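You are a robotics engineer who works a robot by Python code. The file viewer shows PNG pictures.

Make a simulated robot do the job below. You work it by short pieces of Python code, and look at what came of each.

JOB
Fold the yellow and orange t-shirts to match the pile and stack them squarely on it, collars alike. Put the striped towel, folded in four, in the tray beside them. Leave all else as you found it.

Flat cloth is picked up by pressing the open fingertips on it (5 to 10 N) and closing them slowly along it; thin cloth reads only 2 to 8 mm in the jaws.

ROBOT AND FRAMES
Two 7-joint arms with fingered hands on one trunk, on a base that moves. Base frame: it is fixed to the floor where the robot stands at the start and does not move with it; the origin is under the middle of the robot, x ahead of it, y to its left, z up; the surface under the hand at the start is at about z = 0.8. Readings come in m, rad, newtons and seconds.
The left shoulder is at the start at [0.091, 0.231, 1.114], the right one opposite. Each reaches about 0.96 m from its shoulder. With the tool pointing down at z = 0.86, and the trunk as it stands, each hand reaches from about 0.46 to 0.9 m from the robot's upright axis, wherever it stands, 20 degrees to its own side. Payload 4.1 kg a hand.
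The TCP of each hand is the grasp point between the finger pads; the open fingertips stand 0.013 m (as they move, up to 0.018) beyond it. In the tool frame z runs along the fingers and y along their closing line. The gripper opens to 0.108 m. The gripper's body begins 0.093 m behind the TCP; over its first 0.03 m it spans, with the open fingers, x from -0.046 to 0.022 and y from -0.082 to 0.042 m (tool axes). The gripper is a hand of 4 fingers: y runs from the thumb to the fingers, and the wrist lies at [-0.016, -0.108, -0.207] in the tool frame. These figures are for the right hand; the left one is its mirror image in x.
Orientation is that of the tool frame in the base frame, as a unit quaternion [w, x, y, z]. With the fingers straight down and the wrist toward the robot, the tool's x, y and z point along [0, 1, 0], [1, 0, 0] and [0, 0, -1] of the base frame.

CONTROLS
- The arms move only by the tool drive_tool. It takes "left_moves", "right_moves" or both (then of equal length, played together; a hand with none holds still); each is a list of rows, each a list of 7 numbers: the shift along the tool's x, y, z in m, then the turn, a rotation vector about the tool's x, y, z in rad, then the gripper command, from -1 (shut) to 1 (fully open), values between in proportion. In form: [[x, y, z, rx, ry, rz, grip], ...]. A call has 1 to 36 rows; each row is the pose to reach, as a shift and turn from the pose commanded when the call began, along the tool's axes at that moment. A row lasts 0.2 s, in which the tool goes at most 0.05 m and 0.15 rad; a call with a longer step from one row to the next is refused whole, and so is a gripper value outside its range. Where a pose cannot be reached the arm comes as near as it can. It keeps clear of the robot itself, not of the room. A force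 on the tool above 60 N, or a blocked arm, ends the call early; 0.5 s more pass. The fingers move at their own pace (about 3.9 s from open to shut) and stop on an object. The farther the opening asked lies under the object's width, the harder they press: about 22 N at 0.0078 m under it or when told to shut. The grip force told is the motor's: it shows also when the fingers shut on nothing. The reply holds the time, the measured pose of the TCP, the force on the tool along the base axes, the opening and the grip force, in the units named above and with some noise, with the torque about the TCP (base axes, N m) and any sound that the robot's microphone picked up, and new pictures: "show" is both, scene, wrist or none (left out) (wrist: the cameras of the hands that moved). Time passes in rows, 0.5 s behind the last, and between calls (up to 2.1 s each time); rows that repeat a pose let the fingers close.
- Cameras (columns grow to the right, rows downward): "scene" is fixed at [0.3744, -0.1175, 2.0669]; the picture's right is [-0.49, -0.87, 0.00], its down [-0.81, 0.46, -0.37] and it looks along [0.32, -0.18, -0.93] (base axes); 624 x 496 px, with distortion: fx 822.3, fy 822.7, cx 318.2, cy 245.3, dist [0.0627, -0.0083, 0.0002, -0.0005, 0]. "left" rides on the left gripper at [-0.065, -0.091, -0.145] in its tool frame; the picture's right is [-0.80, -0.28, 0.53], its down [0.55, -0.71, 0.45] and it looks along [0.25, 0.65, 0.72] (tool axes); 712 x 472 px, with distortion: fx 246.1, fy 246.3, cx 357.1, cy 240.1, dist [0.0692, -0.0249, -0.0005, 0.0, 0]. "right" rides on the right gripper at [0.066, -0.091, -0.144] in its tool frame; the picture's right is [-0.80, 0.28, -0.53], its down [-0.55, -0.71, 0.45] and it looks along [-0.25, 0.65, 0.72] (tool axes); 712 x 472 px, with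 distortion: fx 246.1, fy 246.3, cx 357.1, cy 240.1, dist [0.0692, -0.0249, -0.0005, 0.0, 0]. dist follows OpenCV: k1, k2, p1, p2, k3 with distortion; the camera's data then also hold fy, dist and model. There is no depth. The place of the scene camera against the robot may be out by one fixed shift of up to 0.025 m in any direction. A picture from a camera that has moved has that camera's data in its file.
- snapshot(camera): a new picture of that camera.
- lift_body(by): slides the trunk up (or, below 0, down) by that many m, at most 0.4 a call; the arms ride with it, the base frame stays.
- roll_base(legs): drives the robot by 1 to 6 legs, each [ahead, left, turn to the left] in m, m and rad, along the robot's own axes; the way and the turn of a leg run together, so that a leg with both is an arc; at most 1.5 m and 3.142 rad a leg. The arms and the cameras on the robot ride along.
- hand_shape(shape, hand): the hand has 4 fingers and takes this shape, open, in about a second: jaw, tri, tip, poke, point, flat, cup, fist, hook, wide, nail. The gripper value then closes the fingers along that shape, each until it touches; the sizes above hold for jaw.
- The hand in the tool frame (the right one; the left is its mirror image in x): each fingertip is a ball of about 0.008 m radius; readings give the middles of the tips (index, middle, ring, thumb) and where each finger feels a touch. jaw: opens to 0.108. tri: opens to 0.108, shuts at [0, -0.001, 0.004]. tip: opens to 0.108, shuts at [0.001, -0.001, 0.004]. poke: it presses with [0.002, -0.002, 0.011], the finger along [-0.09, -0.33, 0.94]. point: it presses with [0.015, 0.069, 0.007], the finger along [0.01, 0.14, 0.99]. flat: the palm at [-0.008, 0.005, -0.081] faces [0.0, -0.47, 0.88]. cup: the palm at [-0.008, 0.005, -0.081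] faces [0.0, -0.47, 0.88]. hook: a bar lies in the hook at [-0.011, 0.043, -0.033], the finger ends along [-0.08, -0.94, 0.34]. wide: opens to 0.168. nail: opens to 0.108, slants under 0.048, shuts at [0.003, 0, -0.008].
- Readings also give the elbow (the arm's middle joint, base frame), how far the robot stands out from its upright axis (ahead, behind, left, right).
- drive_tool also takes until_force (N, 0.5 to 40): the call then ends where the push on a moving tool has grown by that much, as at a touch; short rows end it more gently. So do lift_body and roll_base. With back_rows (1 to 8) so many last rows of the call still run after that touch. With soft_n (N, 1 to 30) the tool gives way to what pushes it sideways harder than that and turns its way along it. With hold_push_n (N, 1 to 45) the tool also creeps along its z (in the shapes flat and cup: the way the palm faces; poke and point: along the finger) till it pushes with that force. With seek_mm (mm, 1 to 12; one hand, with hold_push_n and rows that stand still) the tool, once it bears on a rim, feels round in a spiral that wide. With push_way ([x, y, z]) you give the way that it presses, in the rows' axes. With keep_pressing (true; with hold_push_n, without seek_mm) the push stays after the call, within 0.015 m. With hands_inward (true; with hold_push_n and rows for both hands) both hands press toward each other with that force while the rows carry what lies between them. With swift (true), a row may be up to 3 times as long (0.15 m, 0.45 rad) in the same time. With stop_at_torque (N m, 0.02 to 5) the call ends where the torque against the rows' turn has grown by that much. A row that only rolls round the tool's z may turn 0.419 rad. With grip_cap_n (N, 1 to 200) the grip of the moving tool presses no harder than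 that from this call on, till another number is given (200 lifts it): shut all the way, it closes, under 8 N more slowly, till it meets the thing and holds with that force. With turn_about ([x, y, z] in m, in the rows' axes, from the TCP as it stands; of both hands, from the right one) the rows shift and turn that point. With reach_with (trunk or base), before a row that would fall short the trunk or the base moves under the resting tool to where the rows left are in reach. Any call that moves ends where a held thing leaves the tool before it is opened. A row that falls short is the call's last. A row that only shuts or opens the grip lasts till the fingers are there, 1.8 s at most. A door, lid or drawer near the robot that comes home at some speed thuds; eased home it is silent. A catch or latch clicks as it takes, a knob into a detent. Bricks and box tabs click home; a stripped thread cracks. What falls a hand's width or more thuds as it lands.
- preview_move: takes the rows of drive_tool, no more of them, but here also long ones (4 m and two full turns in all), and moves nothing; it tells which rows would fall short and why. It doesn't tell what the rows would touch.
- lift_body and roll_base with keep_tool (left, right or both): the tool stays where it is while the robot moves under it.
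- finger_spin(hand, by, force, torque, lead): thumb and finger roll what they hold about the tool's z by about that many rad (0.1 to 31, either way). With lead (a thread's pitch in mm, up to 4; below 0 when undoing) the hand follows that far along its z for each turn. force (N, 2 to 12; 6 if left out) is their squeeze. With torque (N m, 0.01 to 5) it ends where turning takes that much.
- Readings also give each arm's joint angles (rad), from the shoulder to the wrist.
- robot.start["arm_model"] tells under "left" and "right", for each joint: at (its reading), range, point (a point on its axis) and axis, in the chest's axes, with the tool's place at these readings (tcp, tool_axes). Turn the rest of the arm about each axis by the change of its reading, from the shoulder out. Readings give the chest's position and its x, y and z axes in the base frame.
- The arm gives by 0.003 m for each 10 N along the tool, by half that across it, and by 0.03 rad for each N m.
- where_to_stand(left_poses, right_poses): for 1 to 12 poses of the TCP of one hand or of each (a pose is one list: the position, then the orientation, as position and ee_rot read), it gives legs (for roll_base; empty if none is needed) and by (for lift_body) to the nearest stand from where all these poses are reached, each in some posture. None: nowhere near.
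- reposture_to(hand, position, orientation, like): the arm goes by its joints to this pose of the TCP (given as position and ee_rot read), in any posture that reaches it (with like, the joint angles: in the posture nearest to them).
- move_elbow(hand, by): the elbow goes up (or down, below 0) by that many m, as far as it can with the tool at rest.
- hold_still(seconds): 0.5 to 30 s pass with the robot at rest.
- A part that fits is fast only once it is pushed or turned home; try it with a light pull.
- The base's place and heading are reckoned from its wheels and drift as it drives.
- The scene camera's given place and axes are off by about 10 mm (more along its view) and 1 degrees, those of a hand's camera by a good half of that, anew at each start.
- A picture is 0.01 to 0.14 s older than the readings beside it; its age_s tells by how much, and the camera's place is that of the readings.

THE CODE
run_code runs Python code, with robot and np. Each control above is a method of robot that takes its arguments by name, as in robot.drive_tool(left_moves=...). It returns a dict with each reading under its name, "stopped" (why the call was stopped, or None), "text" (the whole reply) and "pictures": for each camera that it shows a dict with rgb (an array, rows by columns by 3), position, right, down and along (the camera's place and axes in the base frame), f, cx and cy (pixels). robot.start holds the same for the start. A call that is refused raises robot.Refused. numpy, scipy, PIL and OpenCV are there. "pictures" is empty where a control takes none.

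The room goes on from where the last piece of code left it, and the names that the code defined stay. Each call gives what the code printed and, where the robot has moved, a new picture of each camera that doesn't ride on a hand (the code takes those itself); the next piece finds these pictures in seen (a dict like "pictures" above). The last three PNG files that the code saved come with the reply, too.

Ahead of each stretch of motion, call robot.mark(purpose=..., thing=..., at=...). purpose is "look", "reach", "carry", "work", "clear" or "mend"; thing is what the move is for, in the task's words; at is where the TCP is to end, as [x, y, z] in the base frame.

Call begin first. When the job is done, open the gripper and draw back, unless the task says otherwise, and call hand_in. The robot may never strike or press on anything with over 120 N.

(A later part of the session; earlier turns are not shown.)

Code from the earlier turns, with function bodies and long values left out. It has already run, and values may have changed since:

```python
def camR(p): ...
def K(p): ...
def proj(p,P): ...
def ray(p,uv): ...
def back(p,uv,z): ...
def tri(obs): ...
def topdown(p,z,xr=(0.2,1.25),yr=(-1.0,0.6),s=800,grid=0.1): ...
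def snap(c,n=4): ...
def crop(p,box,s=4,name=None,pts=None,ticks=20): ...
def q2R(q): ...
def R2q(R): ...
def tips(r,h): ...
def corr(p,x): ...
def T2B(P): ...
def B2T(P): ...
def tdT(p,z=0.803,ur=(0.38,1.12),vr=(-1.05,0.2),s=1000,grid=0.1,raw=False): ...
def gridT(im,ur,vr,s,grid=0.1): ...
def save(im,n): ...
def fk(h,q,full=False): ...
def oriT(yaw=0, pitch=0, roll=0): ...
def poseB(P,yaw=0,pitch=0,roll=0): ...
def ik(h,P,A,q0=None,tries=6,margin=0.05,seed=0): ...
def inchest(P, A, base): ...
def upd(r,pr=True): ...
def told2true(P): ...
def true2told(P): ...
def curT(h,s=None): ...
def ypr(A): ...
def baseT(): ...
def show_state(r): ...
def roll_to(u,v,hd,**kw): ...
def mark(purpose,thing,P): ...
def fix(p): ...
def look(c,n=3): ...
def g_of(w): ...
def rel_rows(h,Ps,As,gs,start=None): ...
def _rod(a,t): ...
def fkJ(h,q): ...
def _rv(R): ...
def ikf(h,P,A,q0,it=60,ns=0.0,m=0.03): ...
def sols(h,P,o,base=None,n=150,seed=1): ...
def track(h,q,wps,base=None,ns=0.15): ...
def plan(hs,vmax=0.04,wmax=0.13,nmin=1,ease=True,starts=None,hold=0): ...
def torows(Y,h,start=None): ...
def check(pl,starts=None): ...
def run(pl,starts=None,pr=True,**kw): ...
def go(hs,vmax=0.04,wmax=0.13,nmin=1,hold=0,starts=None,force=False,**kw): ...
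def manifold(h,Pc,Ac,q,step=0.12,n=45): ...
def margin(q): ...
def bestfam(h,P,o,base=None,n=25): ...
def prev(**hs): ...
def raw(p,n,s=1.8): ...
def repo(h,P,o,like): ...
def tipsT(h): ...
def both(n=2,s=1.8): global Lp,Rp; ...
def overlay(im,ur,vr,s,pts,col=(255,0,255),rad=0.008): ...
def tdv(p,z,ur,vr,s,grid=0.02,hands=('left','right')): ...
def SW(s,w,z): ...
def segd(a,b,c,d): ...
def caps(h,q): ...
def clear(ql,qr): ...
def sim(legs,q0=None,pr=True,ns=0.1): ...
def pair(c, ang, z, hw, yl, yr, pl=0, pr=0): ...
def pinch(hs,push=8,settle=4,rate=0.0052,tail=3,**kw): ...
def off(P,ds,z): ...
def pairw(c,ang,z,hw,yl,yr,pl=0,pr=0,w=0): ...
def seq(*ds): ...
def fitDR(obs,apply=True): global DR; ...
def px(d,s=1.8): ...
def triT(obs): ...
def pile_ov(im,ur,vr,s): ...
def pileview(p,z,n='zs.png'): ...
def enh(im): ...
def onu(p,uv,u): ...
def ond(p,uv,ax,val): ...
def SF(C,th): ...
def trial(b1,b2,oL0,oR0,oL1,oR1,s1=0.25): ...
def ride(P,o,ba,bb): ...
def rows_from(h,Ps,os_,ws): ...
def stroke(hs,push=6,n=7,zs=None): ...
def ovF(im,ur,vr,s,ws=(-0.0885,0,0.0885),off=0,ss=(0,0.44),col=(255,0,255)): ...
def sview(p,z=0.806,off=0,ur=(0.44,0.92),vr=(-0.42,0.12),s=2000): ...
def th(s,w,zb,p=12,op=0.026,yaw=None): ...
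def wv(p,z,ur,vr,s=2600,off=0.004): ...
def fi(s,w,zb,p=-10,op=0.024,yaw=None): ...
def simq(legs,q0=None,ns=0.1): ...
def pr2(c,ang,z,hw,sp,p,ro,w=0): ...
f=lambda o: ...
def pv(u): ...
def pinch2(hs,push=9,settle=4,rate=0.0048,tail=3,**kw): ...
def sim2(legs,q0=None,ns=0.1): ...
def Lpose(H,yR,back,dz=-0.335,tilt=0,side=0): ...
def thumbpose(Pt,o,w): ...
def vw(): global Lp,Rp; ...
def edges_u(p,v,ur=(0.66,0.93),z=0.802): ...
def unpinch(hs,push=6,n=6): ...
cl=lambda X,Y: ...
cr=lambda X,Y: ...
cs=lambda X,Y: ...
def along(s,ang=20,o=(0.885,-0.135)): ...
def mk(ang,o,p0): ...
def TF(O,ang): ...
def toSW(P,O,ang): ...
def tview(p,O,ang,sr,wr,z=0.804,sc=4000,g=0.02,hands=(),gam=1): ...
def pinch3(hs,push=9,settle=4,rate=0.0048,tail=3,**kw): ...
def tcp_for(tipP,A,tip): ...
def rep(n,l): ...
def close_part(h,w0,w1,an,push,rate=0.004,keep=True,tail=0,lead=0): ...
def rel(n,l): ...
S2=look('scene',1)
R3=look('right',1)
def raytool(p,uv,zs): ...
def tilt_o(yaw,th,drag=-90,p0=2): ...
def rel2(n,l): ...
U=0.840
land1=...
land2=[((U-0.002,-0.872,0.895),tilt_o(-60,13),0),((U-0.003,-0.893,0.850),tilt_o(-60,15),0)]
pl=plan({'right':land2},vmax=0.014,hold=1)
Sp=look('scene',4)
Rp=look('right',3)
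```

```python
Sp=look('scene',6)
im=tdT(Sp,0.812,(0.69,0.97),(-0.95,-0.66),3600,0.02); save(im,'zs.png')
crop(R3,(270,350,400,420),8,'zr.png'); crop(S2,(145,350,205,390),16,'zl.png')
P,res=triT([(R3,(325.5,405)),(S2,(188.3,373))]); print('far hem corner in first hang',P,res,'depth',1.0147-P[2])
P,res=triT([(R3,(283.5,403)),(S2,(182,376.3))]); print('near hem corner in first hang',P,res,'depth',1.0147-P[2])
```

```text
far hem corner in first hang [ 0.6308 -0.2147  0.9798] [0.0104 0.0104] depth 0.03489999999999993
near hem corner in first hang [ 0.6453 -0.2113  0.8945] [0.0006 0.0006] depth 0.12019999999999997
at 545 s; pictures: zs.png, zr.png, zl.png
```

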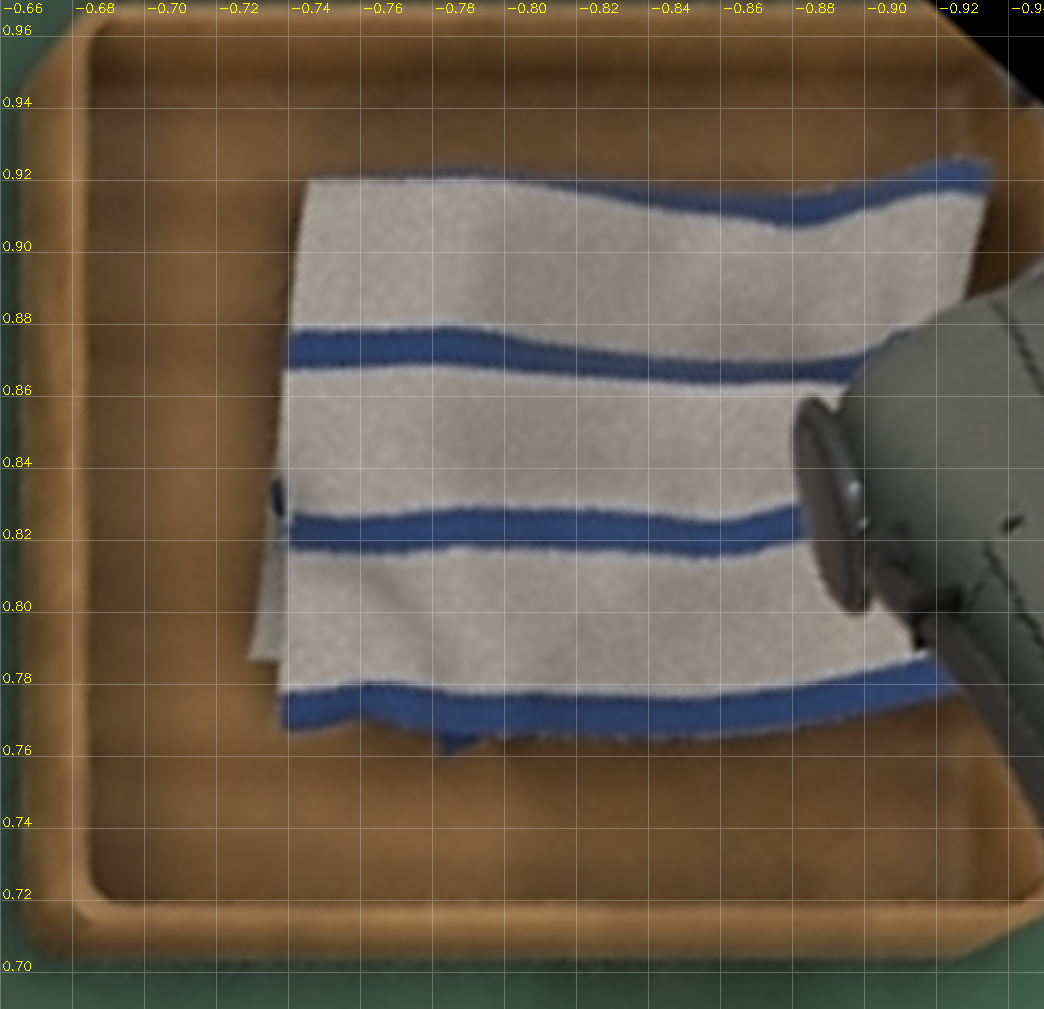

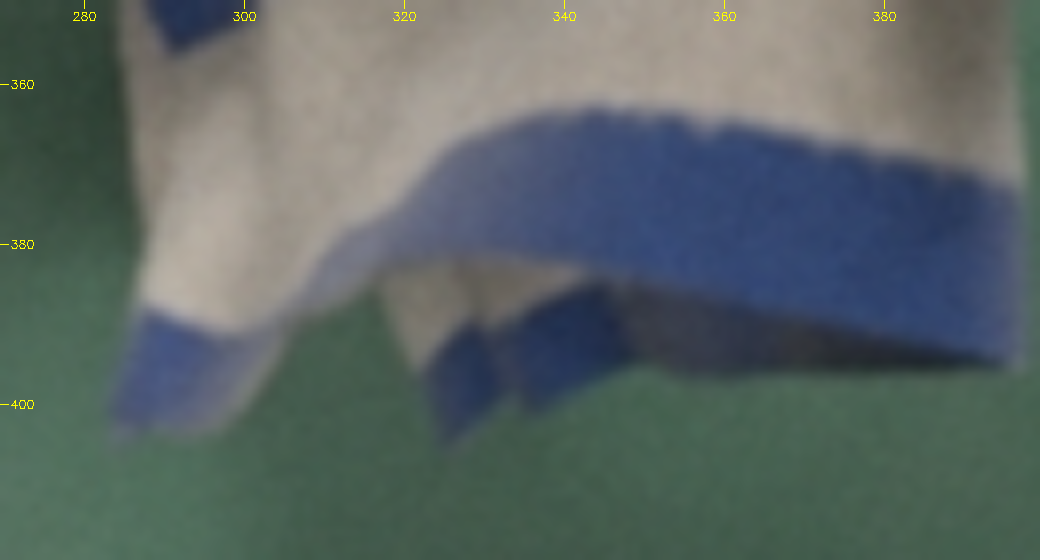

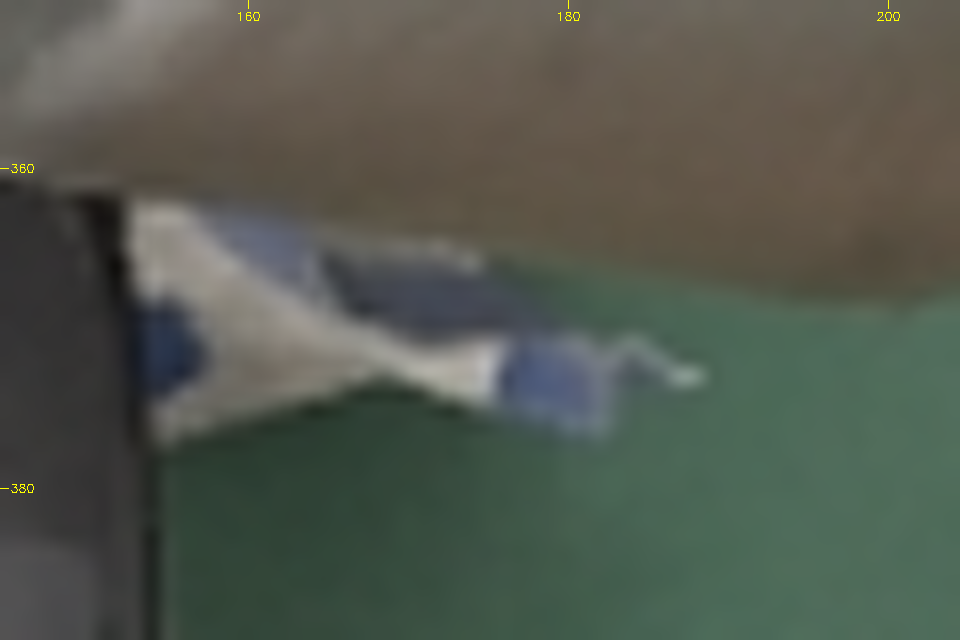

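```python
mark('mend','striped towel (lay it down again with the ends even)',(0.838,-0.622,1.004))
up=[((0.838,-0.868,0.897),tilt_o(-60,13),0),((0.838,-0.81,0.955),tilt_o(-60,9),0),((0.838,-0.75,1.015),tilt_o(-60,6),0),((0.838,-0.69,1.042),tilt_o(-60,5),0),((0.838,-0.637,1.032),tilt_o(-60,5),0),((0.838,-0.618,1.004),tilt_o(-60,5),0)]
pl=plan({'right':up},vmax=0.022,hold=2)
if check(pl): r=run(pl)
for i in range(3): look('scene',1)
Rp=look('right',2); Sp=look('scene',3)
crop(Rp,(180,180,450,440),4,'zr.png'); crop(Sp,(250,70,400,190),7,'zs.png')
```

```text
preview 21 rows: ['every row is in reach']
t 550.5 stopped: None | base [ 0.113 -0.242  4.27   1.276]
 left  P [0.6605 0.14   0.9676] ypr [14.9  9.5 -0.2] F [-0.7  0.5  0.7] w 0.0495 gf 0.2 q [ 0.28  1.06 -0.59  2.27  0.28 -1.35  1.21] elb [0.25 0.33 1.09]
 right P [ 0.838  -0.6187  1.0034] ypr [-60.2  -2.5   2.7] F [-1.2 -0.9  2.1] w 0.0 gf 22.3 q [ 1.63  1.16 -2.04  1.77  1.12 -1.18  2.25] elb [ 0.51 -0.7   1.38]
  > left_mean force: [-0.69, 0.51, 0.67]
  > right_mean force: [0.04, -1.29, 1.04]
  > right joints allow a turn about the tool's z of: [1.745, -1.396]
  > stops so far: 1
at 551 s; pictures: scene, zr.png, zs.png
```

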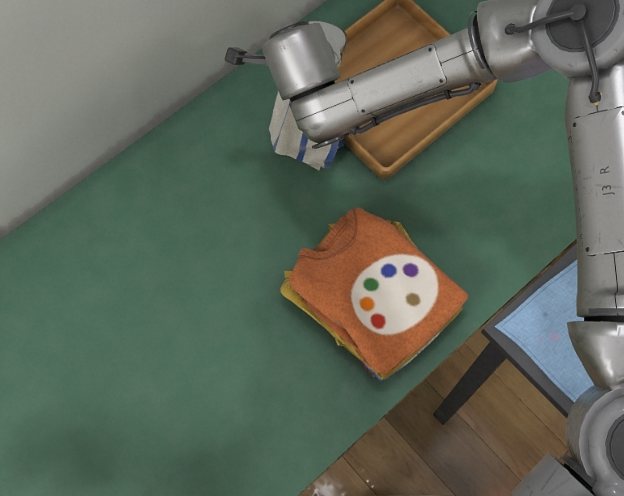

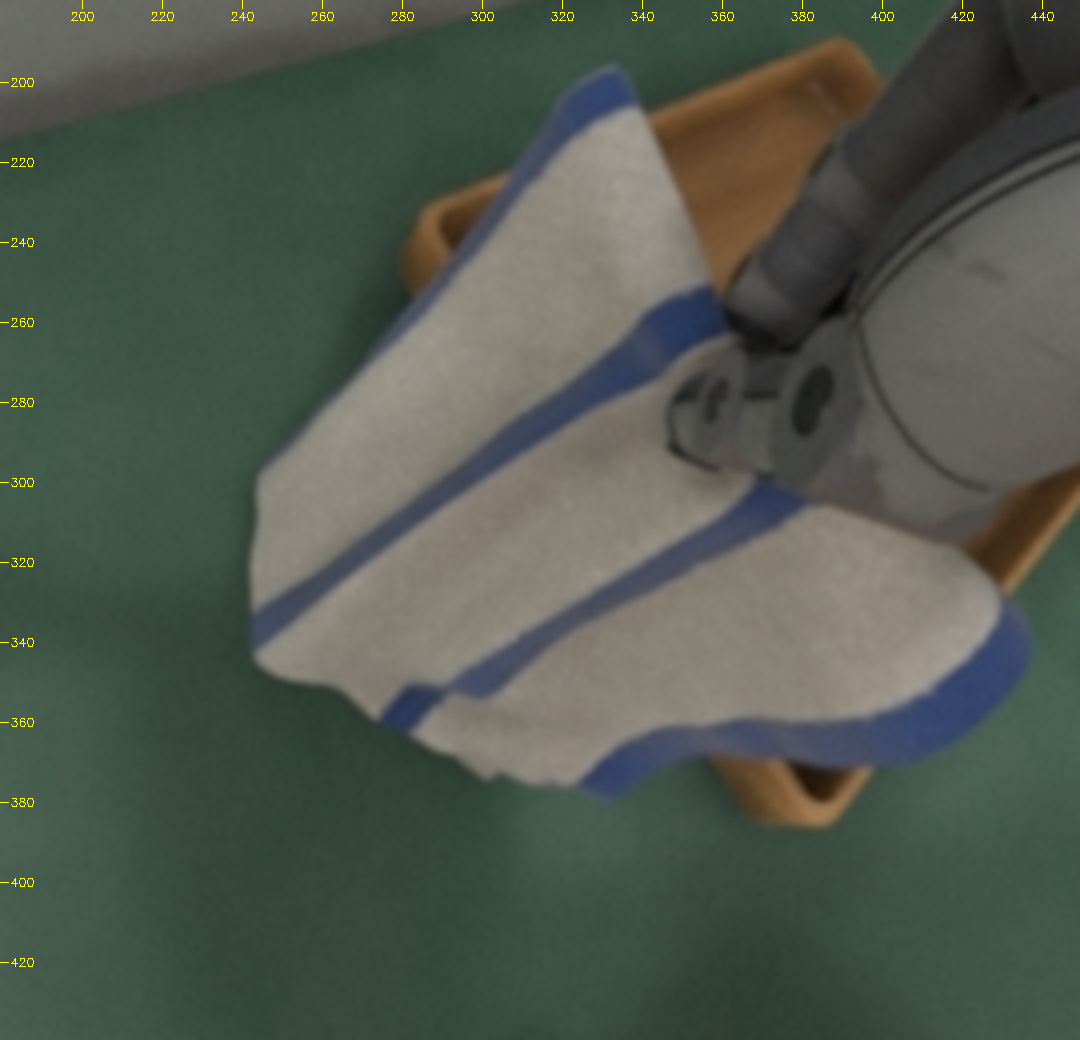

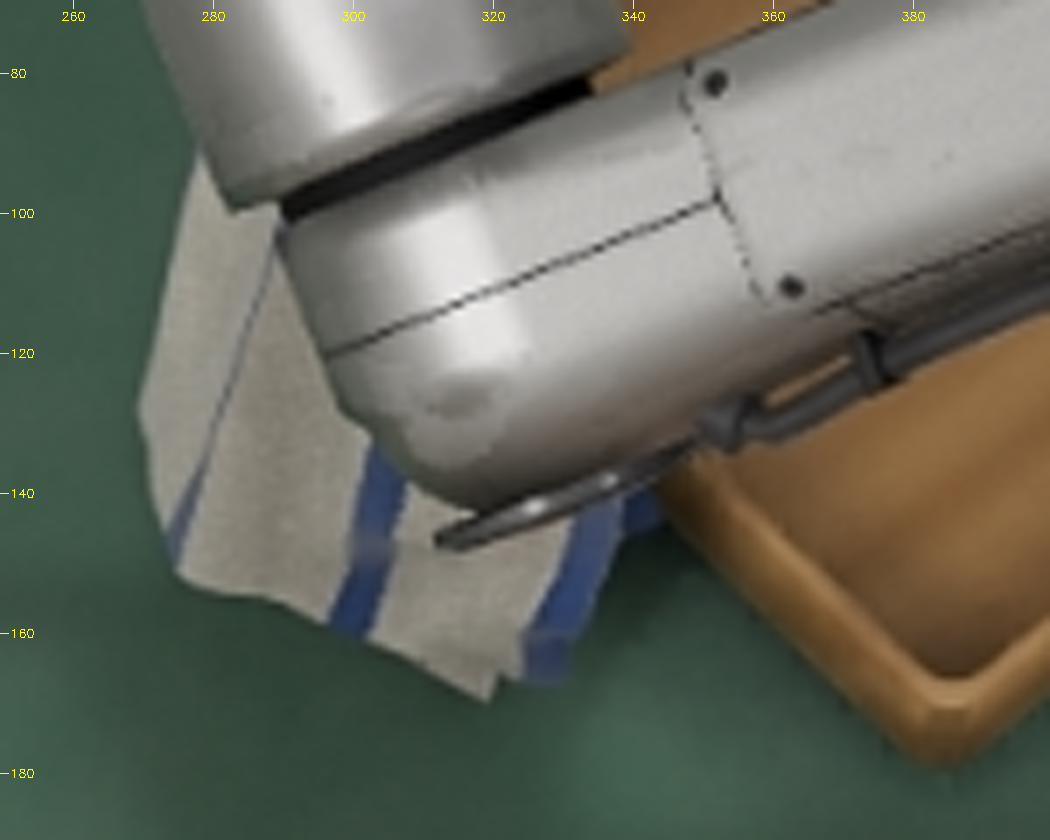

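```python
Pc,Ac=curT('right')
rel2('top fold-side end',[(Rp,(243.5,300)),(Sp,(269,128))])
rel2('stripe3 end',[(Rp,(242.5,342)),(Sp,(274.5,151))])
rel2('stripe2 end',[(Rp,(278,361)),(Sp,(299,159.5))])
rel2('2nd corner',[(Rp,(301,374.5)),(Sp,(319.3,169.8))])
rel2('hem corner',[(Rp,(334,379)),(Sp,(330.3,167.3))])
for z in (0.81,0.83,0.85): print('far hem patch',ond(Sp,(343,144.5),2,z))
print('top fold',ond(Rp,(334,196),2,1.003),'top hem',ond(Rp,(437,342),2,0.995))
print('tray near-left',ond(Sp,(385.5,169),2,0.835))
```

```text
top fold-side end [ 0.8959 -0.5828  0.8359] d [ 0.058  0.036 -0.167] [0.0015 0.0015]
stripe3 end [ 0.8558 -0.5608  0.8382] d [ 0.018  0.058 -0.165] [0.0015 0.0015]
stripe2 end [ 0.8166 -0.5801  0.8403] d [-0.021  0.039 -0.163] [0.0014 0.0014]
2nd corner [ 0.7863 -0.5975  0.8247] d [-0.052  0.021 -0.179] [0.0011 0.0011]
hem corner [ 0.7655 -0.608   0.8608] d [-0.073  0.011 -0.143] [0.0071 0.0071]
far hem patch [ 0.8008 -0.6632  0.81  ]
far hem patch [ 0.7933 -0.6555  0.83  ]
far hem patch [ 0.7857 -0.6478  0.85  ]
top fold [ 0.9076 -0.6441  1.003 ] top hem [ 0.7643 -0.6519  0.995 ]
tray near-left [ 0.7114 -0.6754  0.835 ]
at 551 s; pictures: none, as the robot has not moved
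```

```python
S_before=Sp
U=0.836
mark('carry','striped towel (into the tray)',(U,-0.872,0.84))
l1=[((U,-0.655,0.992),tilt_o(-60,6),0),((U,-0.70,0.982),tilt_o(-60,8),0),((U,-0.74,0.964),tilt_o(-60,10),0),((U,-0.765,0.946),tilt_o(-60,12),0)]
pl=plan({'right':l1},vmax=0.013,hold=1)
if check(pl): r=run(pl)
Rp=look('right',2); Sp=look('scene',3)
raw(Rp,'zr.png',1.8); crop(Sp,(270,20,450,190),6,'zs.png')
```

```text
preview 15 rows: ['every row is in reach']
t 555.3 stopped: None | base [ 0.113 -0.242  4.155  1.276]
 left  P [0.6605 0.1396 0.9678] ypr [14.9  9.5 -0.2] F [-0.7 -0.1  0.5] w 0.0495 gf 0.1 q [ 0.28  1.06 -0.59  2.27  0.28 -1.35  1.21] elb [0.25 0.33 1.09]
 right P [ 0.8364 -0.765   0.9469] ypr [-59.4  -8.1   6.1] F [ 0.  -0.9  1.7] w 0.0 gf 22.1 q [ 1.46  1.3  -2.06  1.52  1.17 -0.82  1.98] elb [ 0.47 -0.75  1.35]
  > right joints allow a turn about the tool's z of: [1.222, -1.92]
  > stops so far: 1
at 555 s; pictures: scene, zr.png, zs.png
```

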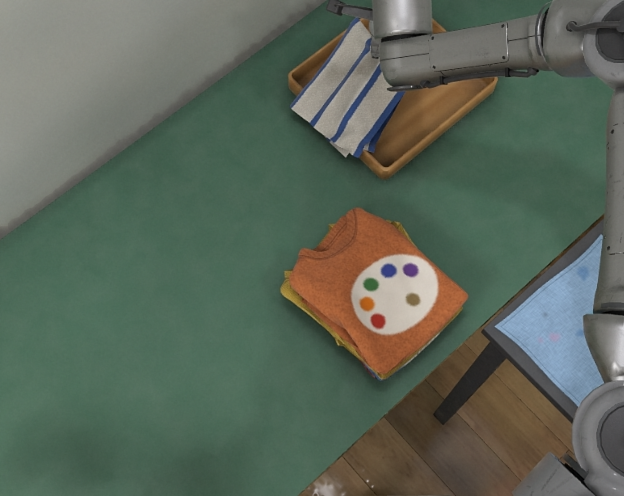

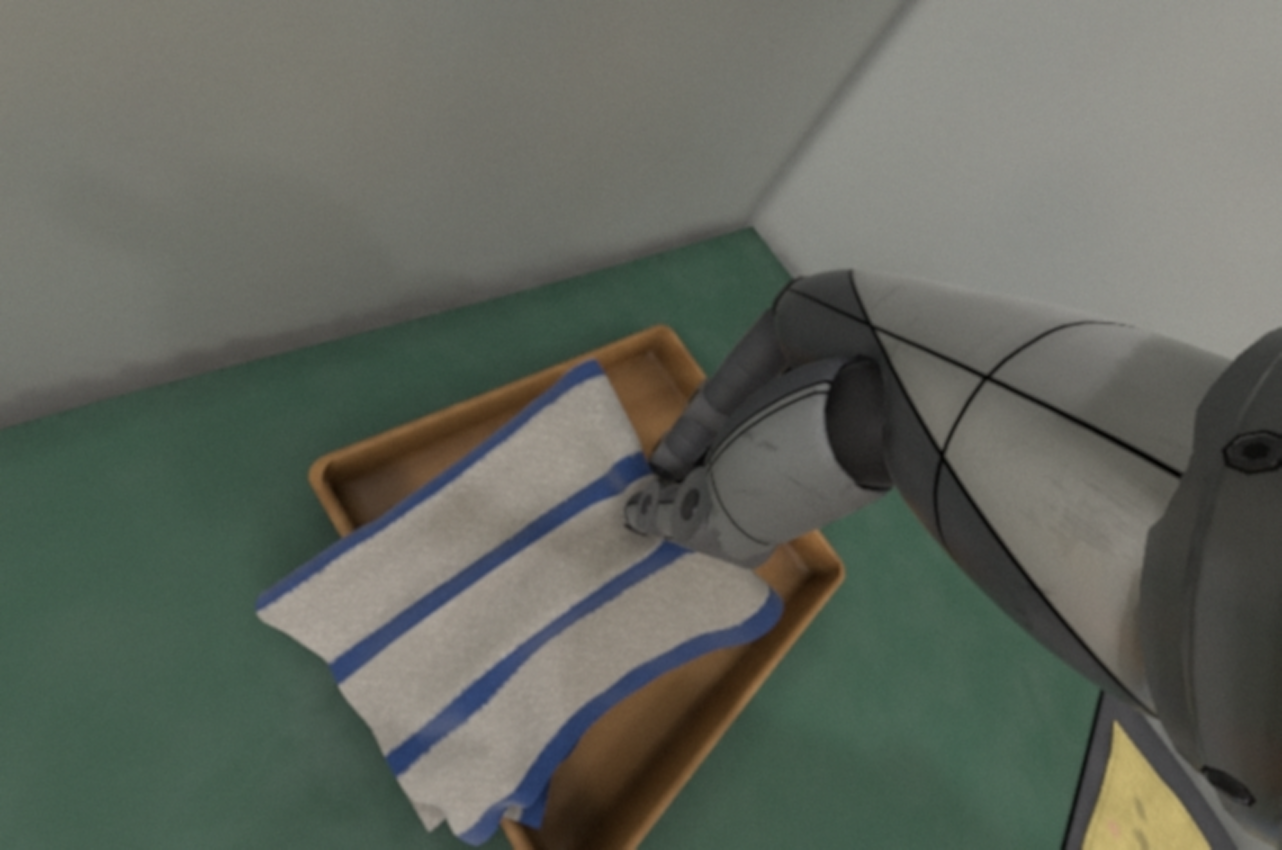

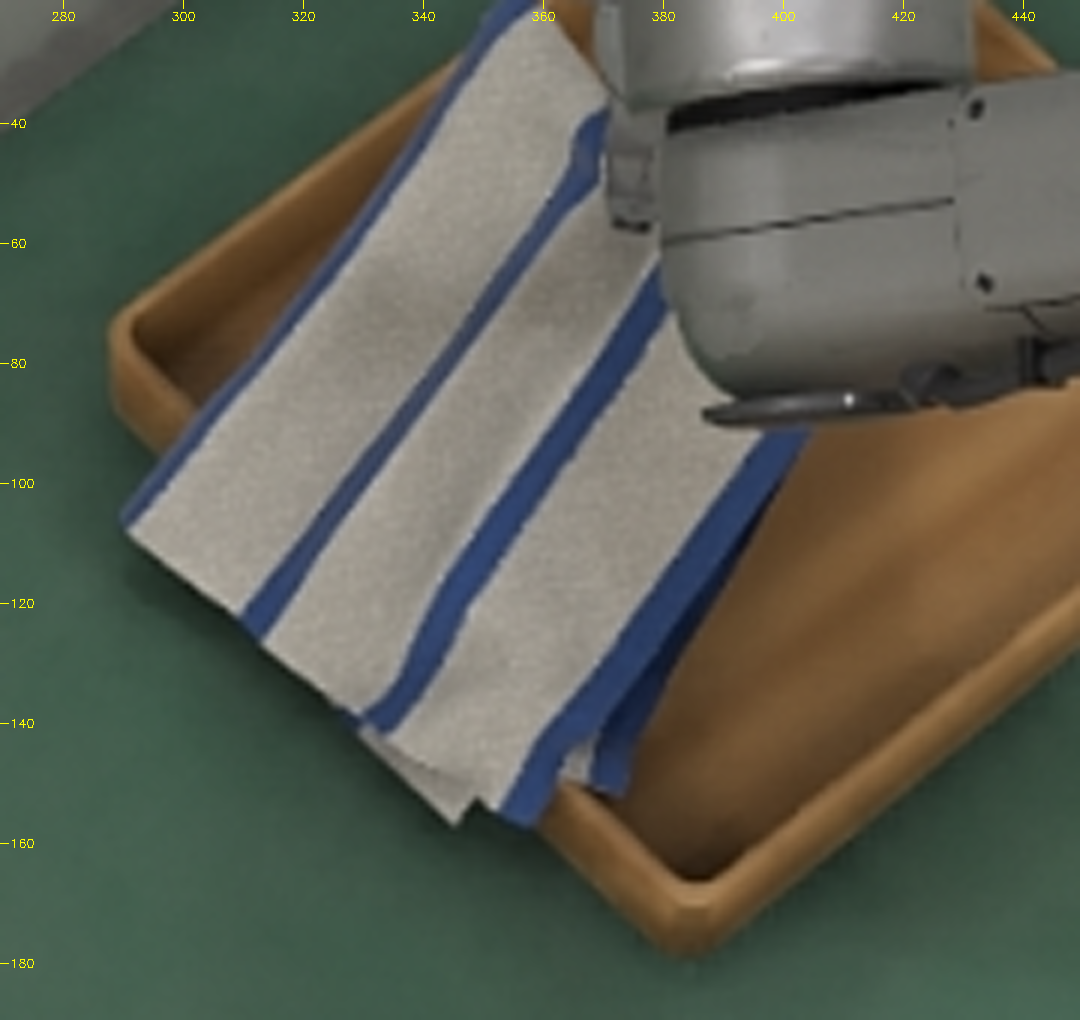

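```python
l2=[((U,-0.790,0.915),tilt_o(-60,14),0),((U,-0.815,0.875),tilt_o(-60,16),0),((U,-0.836,0.843),tilt_o(-60,17),0),((U,-0.853,0.838),tilt_o(-60,16),0)]
pl=plan({'right':l2},vmax=0.013,hold=1)
if check(pl): r=run(pl)
Rp=look('right',2); Sp=look('scene',4)
raw(Rp,'zr.png',1.8); crop(Sp,(280,0,480,190),5.5,'zs.png')
```

```text
preview 14 rows: ['every row is in reach']
t 558.6 stopped: None | base [ 0.113 -0.242  4.27   1.274]
 left  P [0.6604 0.1395 0.9679] ypr [14.9  9.5 -0.2] F [-1.3 -0.5  0.2] w 0.0495 gf 0.1 q [ 0.28  1.06 -0.58  2.27  0.28 -1.35  1.21] elb [0.25 0.33 1.09]
 right P [ 0.836  -0.8531  0.8375] ypr [-59.4 -11.9   7.8] F [-1.2 -1.8  1.1] w 0.0 gf 21.9 q [ 1.2   1.14 -2.03  1.08  1.48 -0.53  1.63] elb [ 0.49 -0.74  1.26]
  > right joints allow a turn about the tool's z of: [0.524, -0.349]
  > stops so far: 1
at 559 s; pictures: scene, zr.png, zs.png
```

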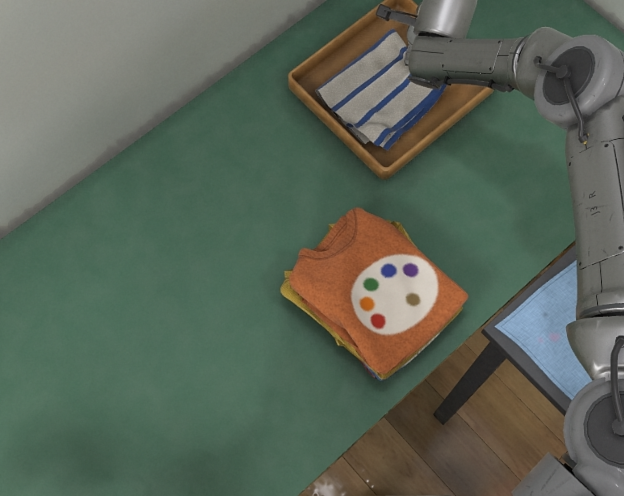

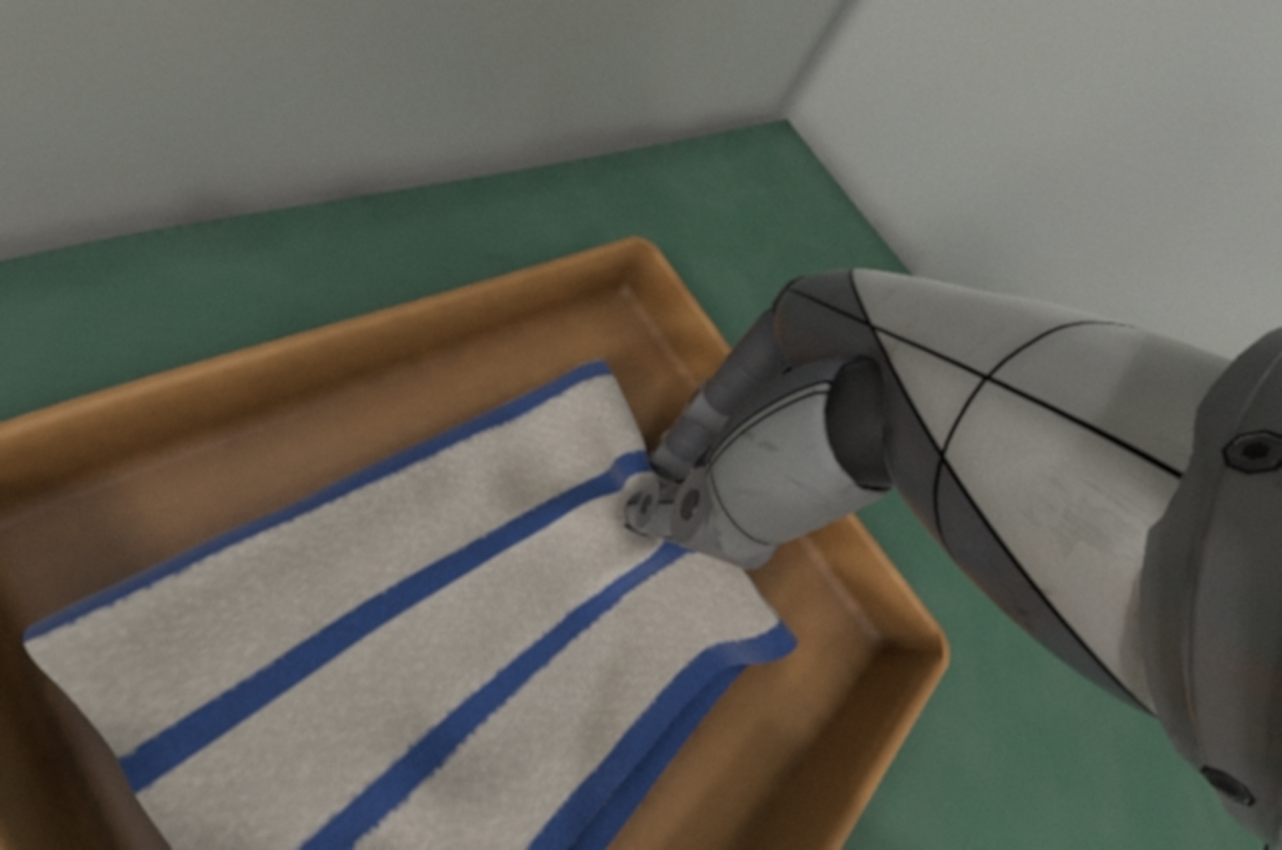

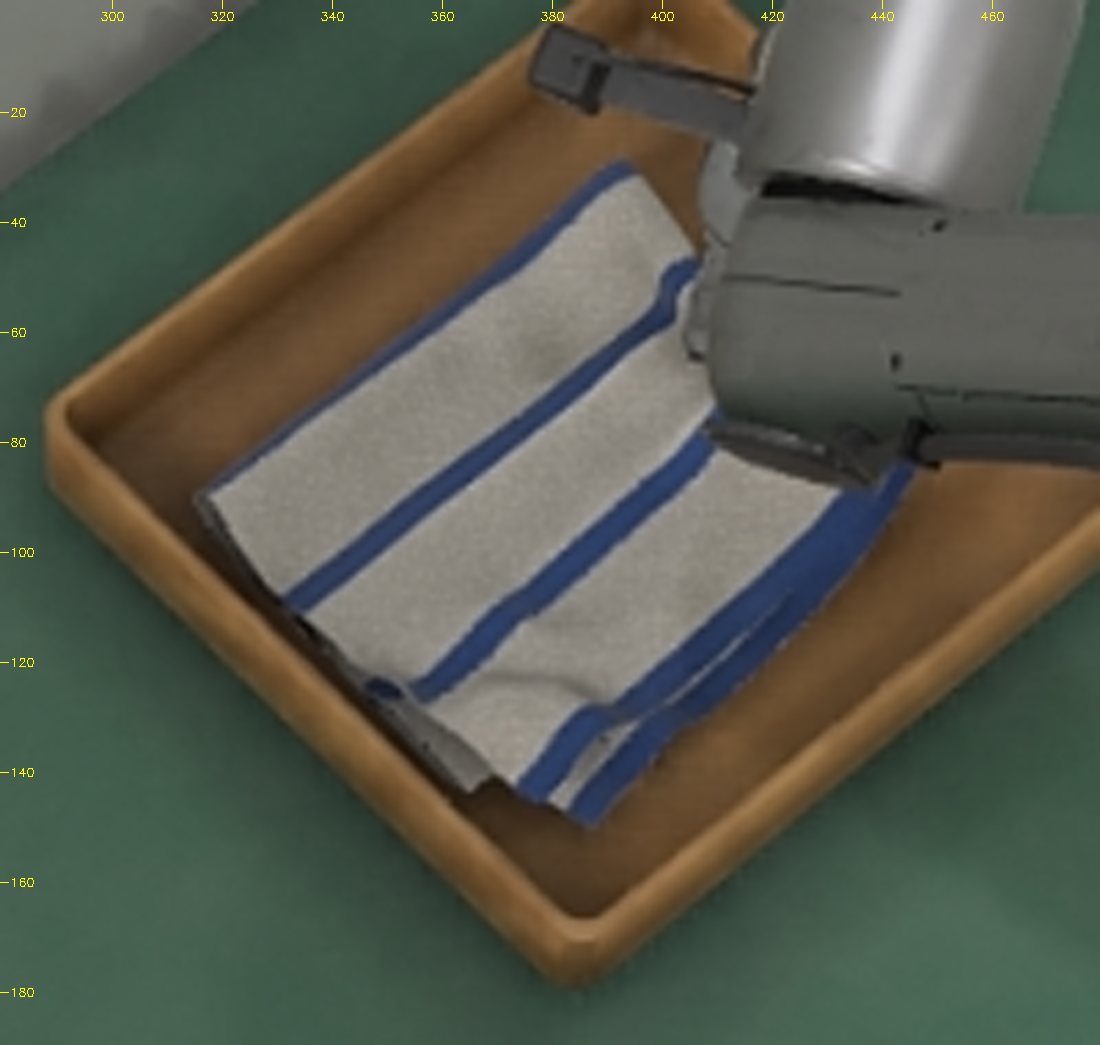

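```python
Sp=look('scene',6)
im=tdT(Sp,0.812,(0.69,0.97),(-0.95,-0.66),3600,0.02); save(im,'zs.png')
print(tipsT('right'))
```

```text
[[ 0.8427 -0.8598  0.8292]
 [ 0.8293 -0.8598  0.8314]
 [ 0.813  -0.8669  0.8341]
 [ 0.8348 -0.8457  0.8383]]
at 559 s; pictures: zs.png
```

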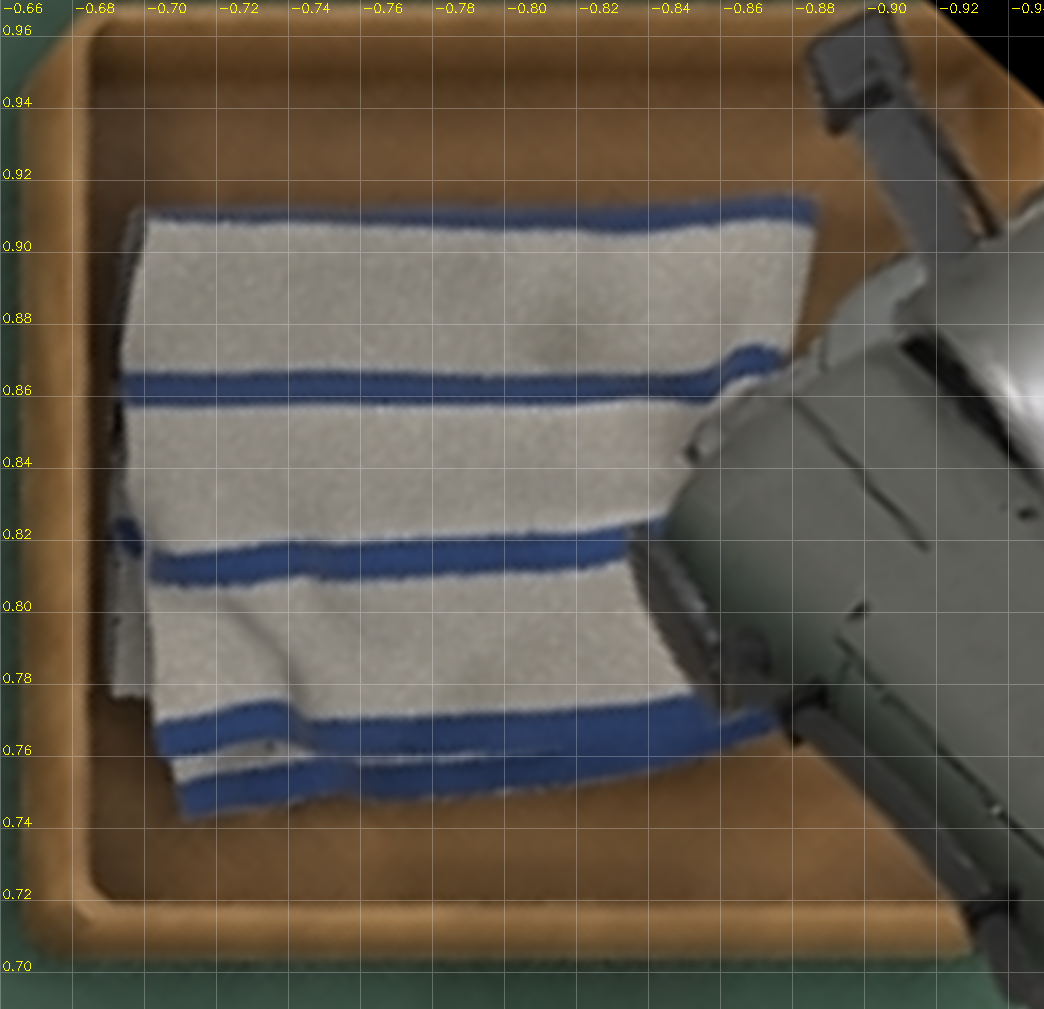

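```python
o=tilt_o(-60,16)
pl=plan({'right':[((0.838,-0.868,0.838),o,0)]},vmax=0.006,nmin=3)
if check(pl): r=run(pl,pr=False)
mark('clear','striped towel',(0.825,-0.85,0.93))
pl=plan({'right':[((0.840,-0.873,0.840),o,0.028),((0.838,-0.871,0.865),tilt_o(-60,13),0.04),((0.825,-0.85,0.93),tilt_o(-58,5),0.055)]},vmax=0.025)
if check(pl): r=run(pl)
Rp=look('right',3); Sp=look('scene',4)
raw(Rp,'zr.png',1.8); crop(Sp,(280,0,510,190),5,'zs.png')
```

```text
preview 3 rows: ['every row is in reach']
preview 11 rows: ['every row is in reach']
t 563.0 stopped: None | base [ 0.113 -0.242  4.27   1.276]
 left  P [0.6603 0.1398 0.9679] ypr [14.9  9.5 -0.2] F [-1.8  0.   0.3] w 0.0495 gf 0.0 q [ 0.28  1.06 -0.59  2.27  0.28 -1.35  1.21] elb [0.25 0.33 1.09]
 right P [ 0.8247 -0.8493  0.9306] ypr [-58.1  -2.    2.9] F [ 0.7 -1.5  1.1] w 0.0521 gf 0.0 q [ 1.39  1.32 -2.11  1.41  1.06 -0.73  1.93] elb [ 0.46 -0.77  1.33]
  > right joints allow a turn about the tool's z of: [1.047, -0.873]
  > stops so far: 1
at 563 s; pictures: scene, zr.png, zs.png
```

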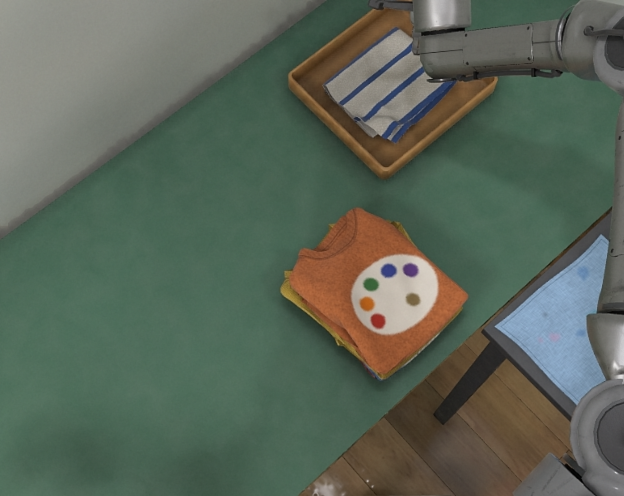

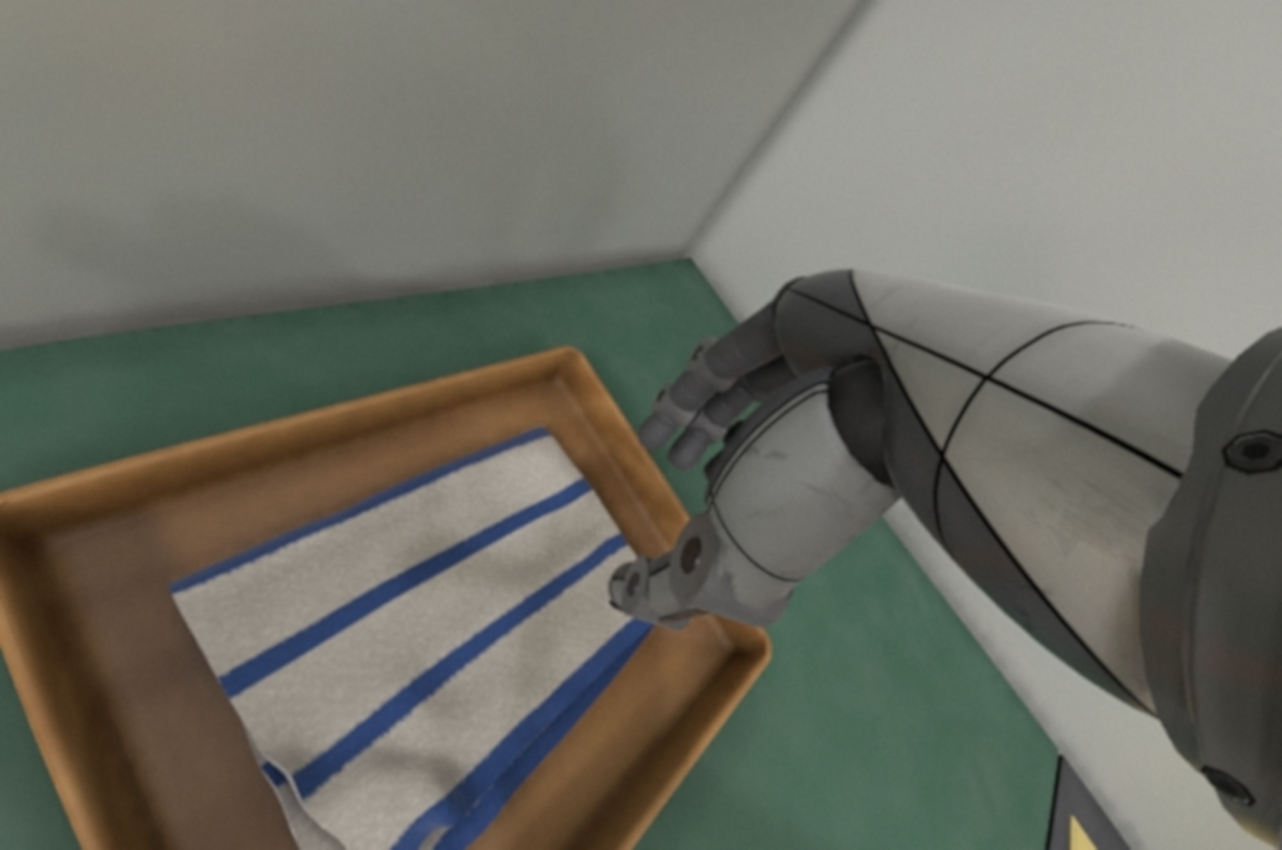

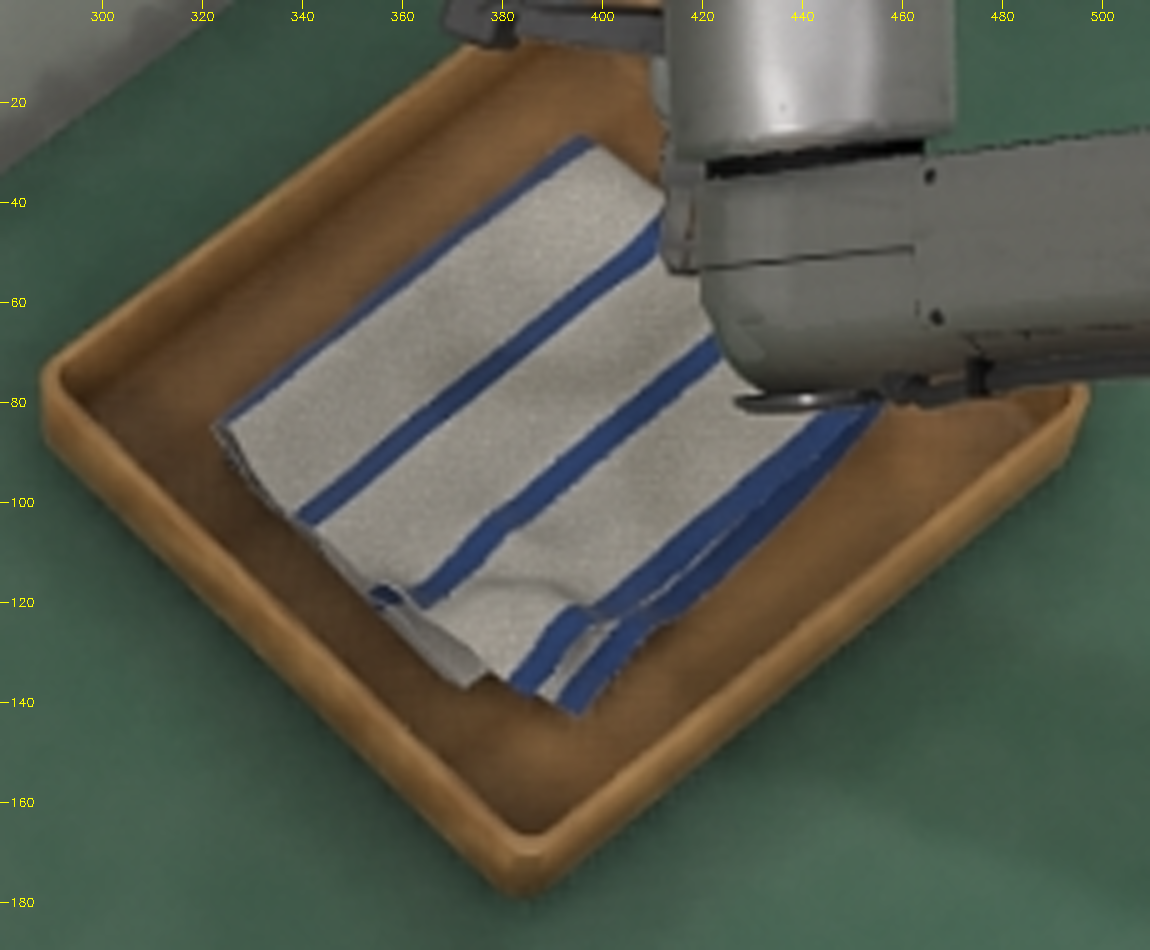

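```python
PL=curT('left')[0]
hs={'right':[((0.76,-0.835,1.0),(-48,3,0),0.08),((0.56,-0.79,1.06),(-30,12,0),0.108)],
    'left':[((0.63,0.145,0.99),(14,11,0),0.08),((0.58,0.155,1.02),(12,14,0),0.108)]}
pl=plan(hs,vmax=0.035)
b=baseT(); q=sim2([(b,{h:(pl[h][i][:3],tuple(pl[h][i][3:6])) for h in pl}) for i in range(0,len(pl['right']),3)])
if check(pl):
    mark('clear','striped towel',(0.56,-0.79,1.06)); r=run(pl)
Sp=look('scene',6); Rp=look('right',3)
raw(Rp,'zr.png',1.8)
im=tdT(Sp,0.814,(0.69,0.97),(-0.95,-0.66),3400,0.02); save(im,'zs.png')
im=tdT(Sp,0.89,(0.40,0.74),(-0.66,-0.33),3000,0.02); save(im,'zl.png')
```

```text
l e0.000 m0.25 [ 0.3  1.1 -0.6  2.3  0.3 -1.4  1.2] el[0.26 0.33 1.09] | r e0.000 m0.54 [ 1.3  1.3 -2.   1.4  1.1 -0.8  1.9] el[ 0.45 -0.77  1.33] | clr 0.36
 l e0.000 m0.20 [ 0.3  1.1 -0.6  2.3  0.3 -1.4  1.2] el[0.24 0.34 1.1 ] | r e0.000 m0.67 [ 1.3  1.5 -1.9  1.6  0.9 -0.9  1.8] el[ 0.41 -0.8   1.34] | clr 0.36
 l e0.000 m0.13 [ 0.2  1.1 -0.5  2.4  0.3 -1.3  1.2] el[0.22 0.35 1.12] | r e0.000 m0.63 [ 1.3  1.7 -1.8  1.9  0.7 -0.9  1.8] el[ 0.34 -0.82  1.36] | clr 0.36
 l e0.000 m0.05 [ 0.1  1.2 -0.5  2.5  0.3 -1.3  1.3] el[0.2  0.36 1.13] | r e0.000 m0.33 [ 1.1  1.9 -1.7  2.2  0.5 -0.9  1.9] el[ 0.25 -0.84  1.4 ] | clr 0.36
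 l e0.000 m0.03 [ 1.4  1.7 -2.2  2.5 -0.1 -1.   2. ] el[0.25 0.37 1.37] | r e0.000 m0.13 [ 1.   2.2 -1.8  2.4  0.1 -0.7  2.1] el[ 0.16 -0.82  1.44] | clr 0.35
preview 13 rows: ['every row is in reach']
t 567.8 stopped: None | base [ 0.113 -0.242  4.155  1.276]
 left  P [0.5802 0.1551 1.0195] ypr [12.1 14.  -0. ] F [-0.8 -0.7 -0.1] w 0.104 gf 0.0 q [ 0.12  0.24  0.14  2.51  0.14 -1.76  0.21] elb [0.23 0.1  0.91]
 right P [ 0.5594 -0.7914  1.0608] ypr [-30.1  11.8  -0. ] F [ 0.9 -1.1  2.8] w 0.1056 gf 0.0 q [ 1.43  2.22 -2.15  2.42  0.18 -0.81  1.85] elb [ 0.14 -0.83  1.4 ]
  > left joints allow a turn about the tool's z of: [4.538, -1.396]
  > right joints allow a turn about the tool's z of: [1.396, -6.283]
  > stops so far: 1
at 568 s; pictures: scene, zr.png, zs.png, zl.png
```

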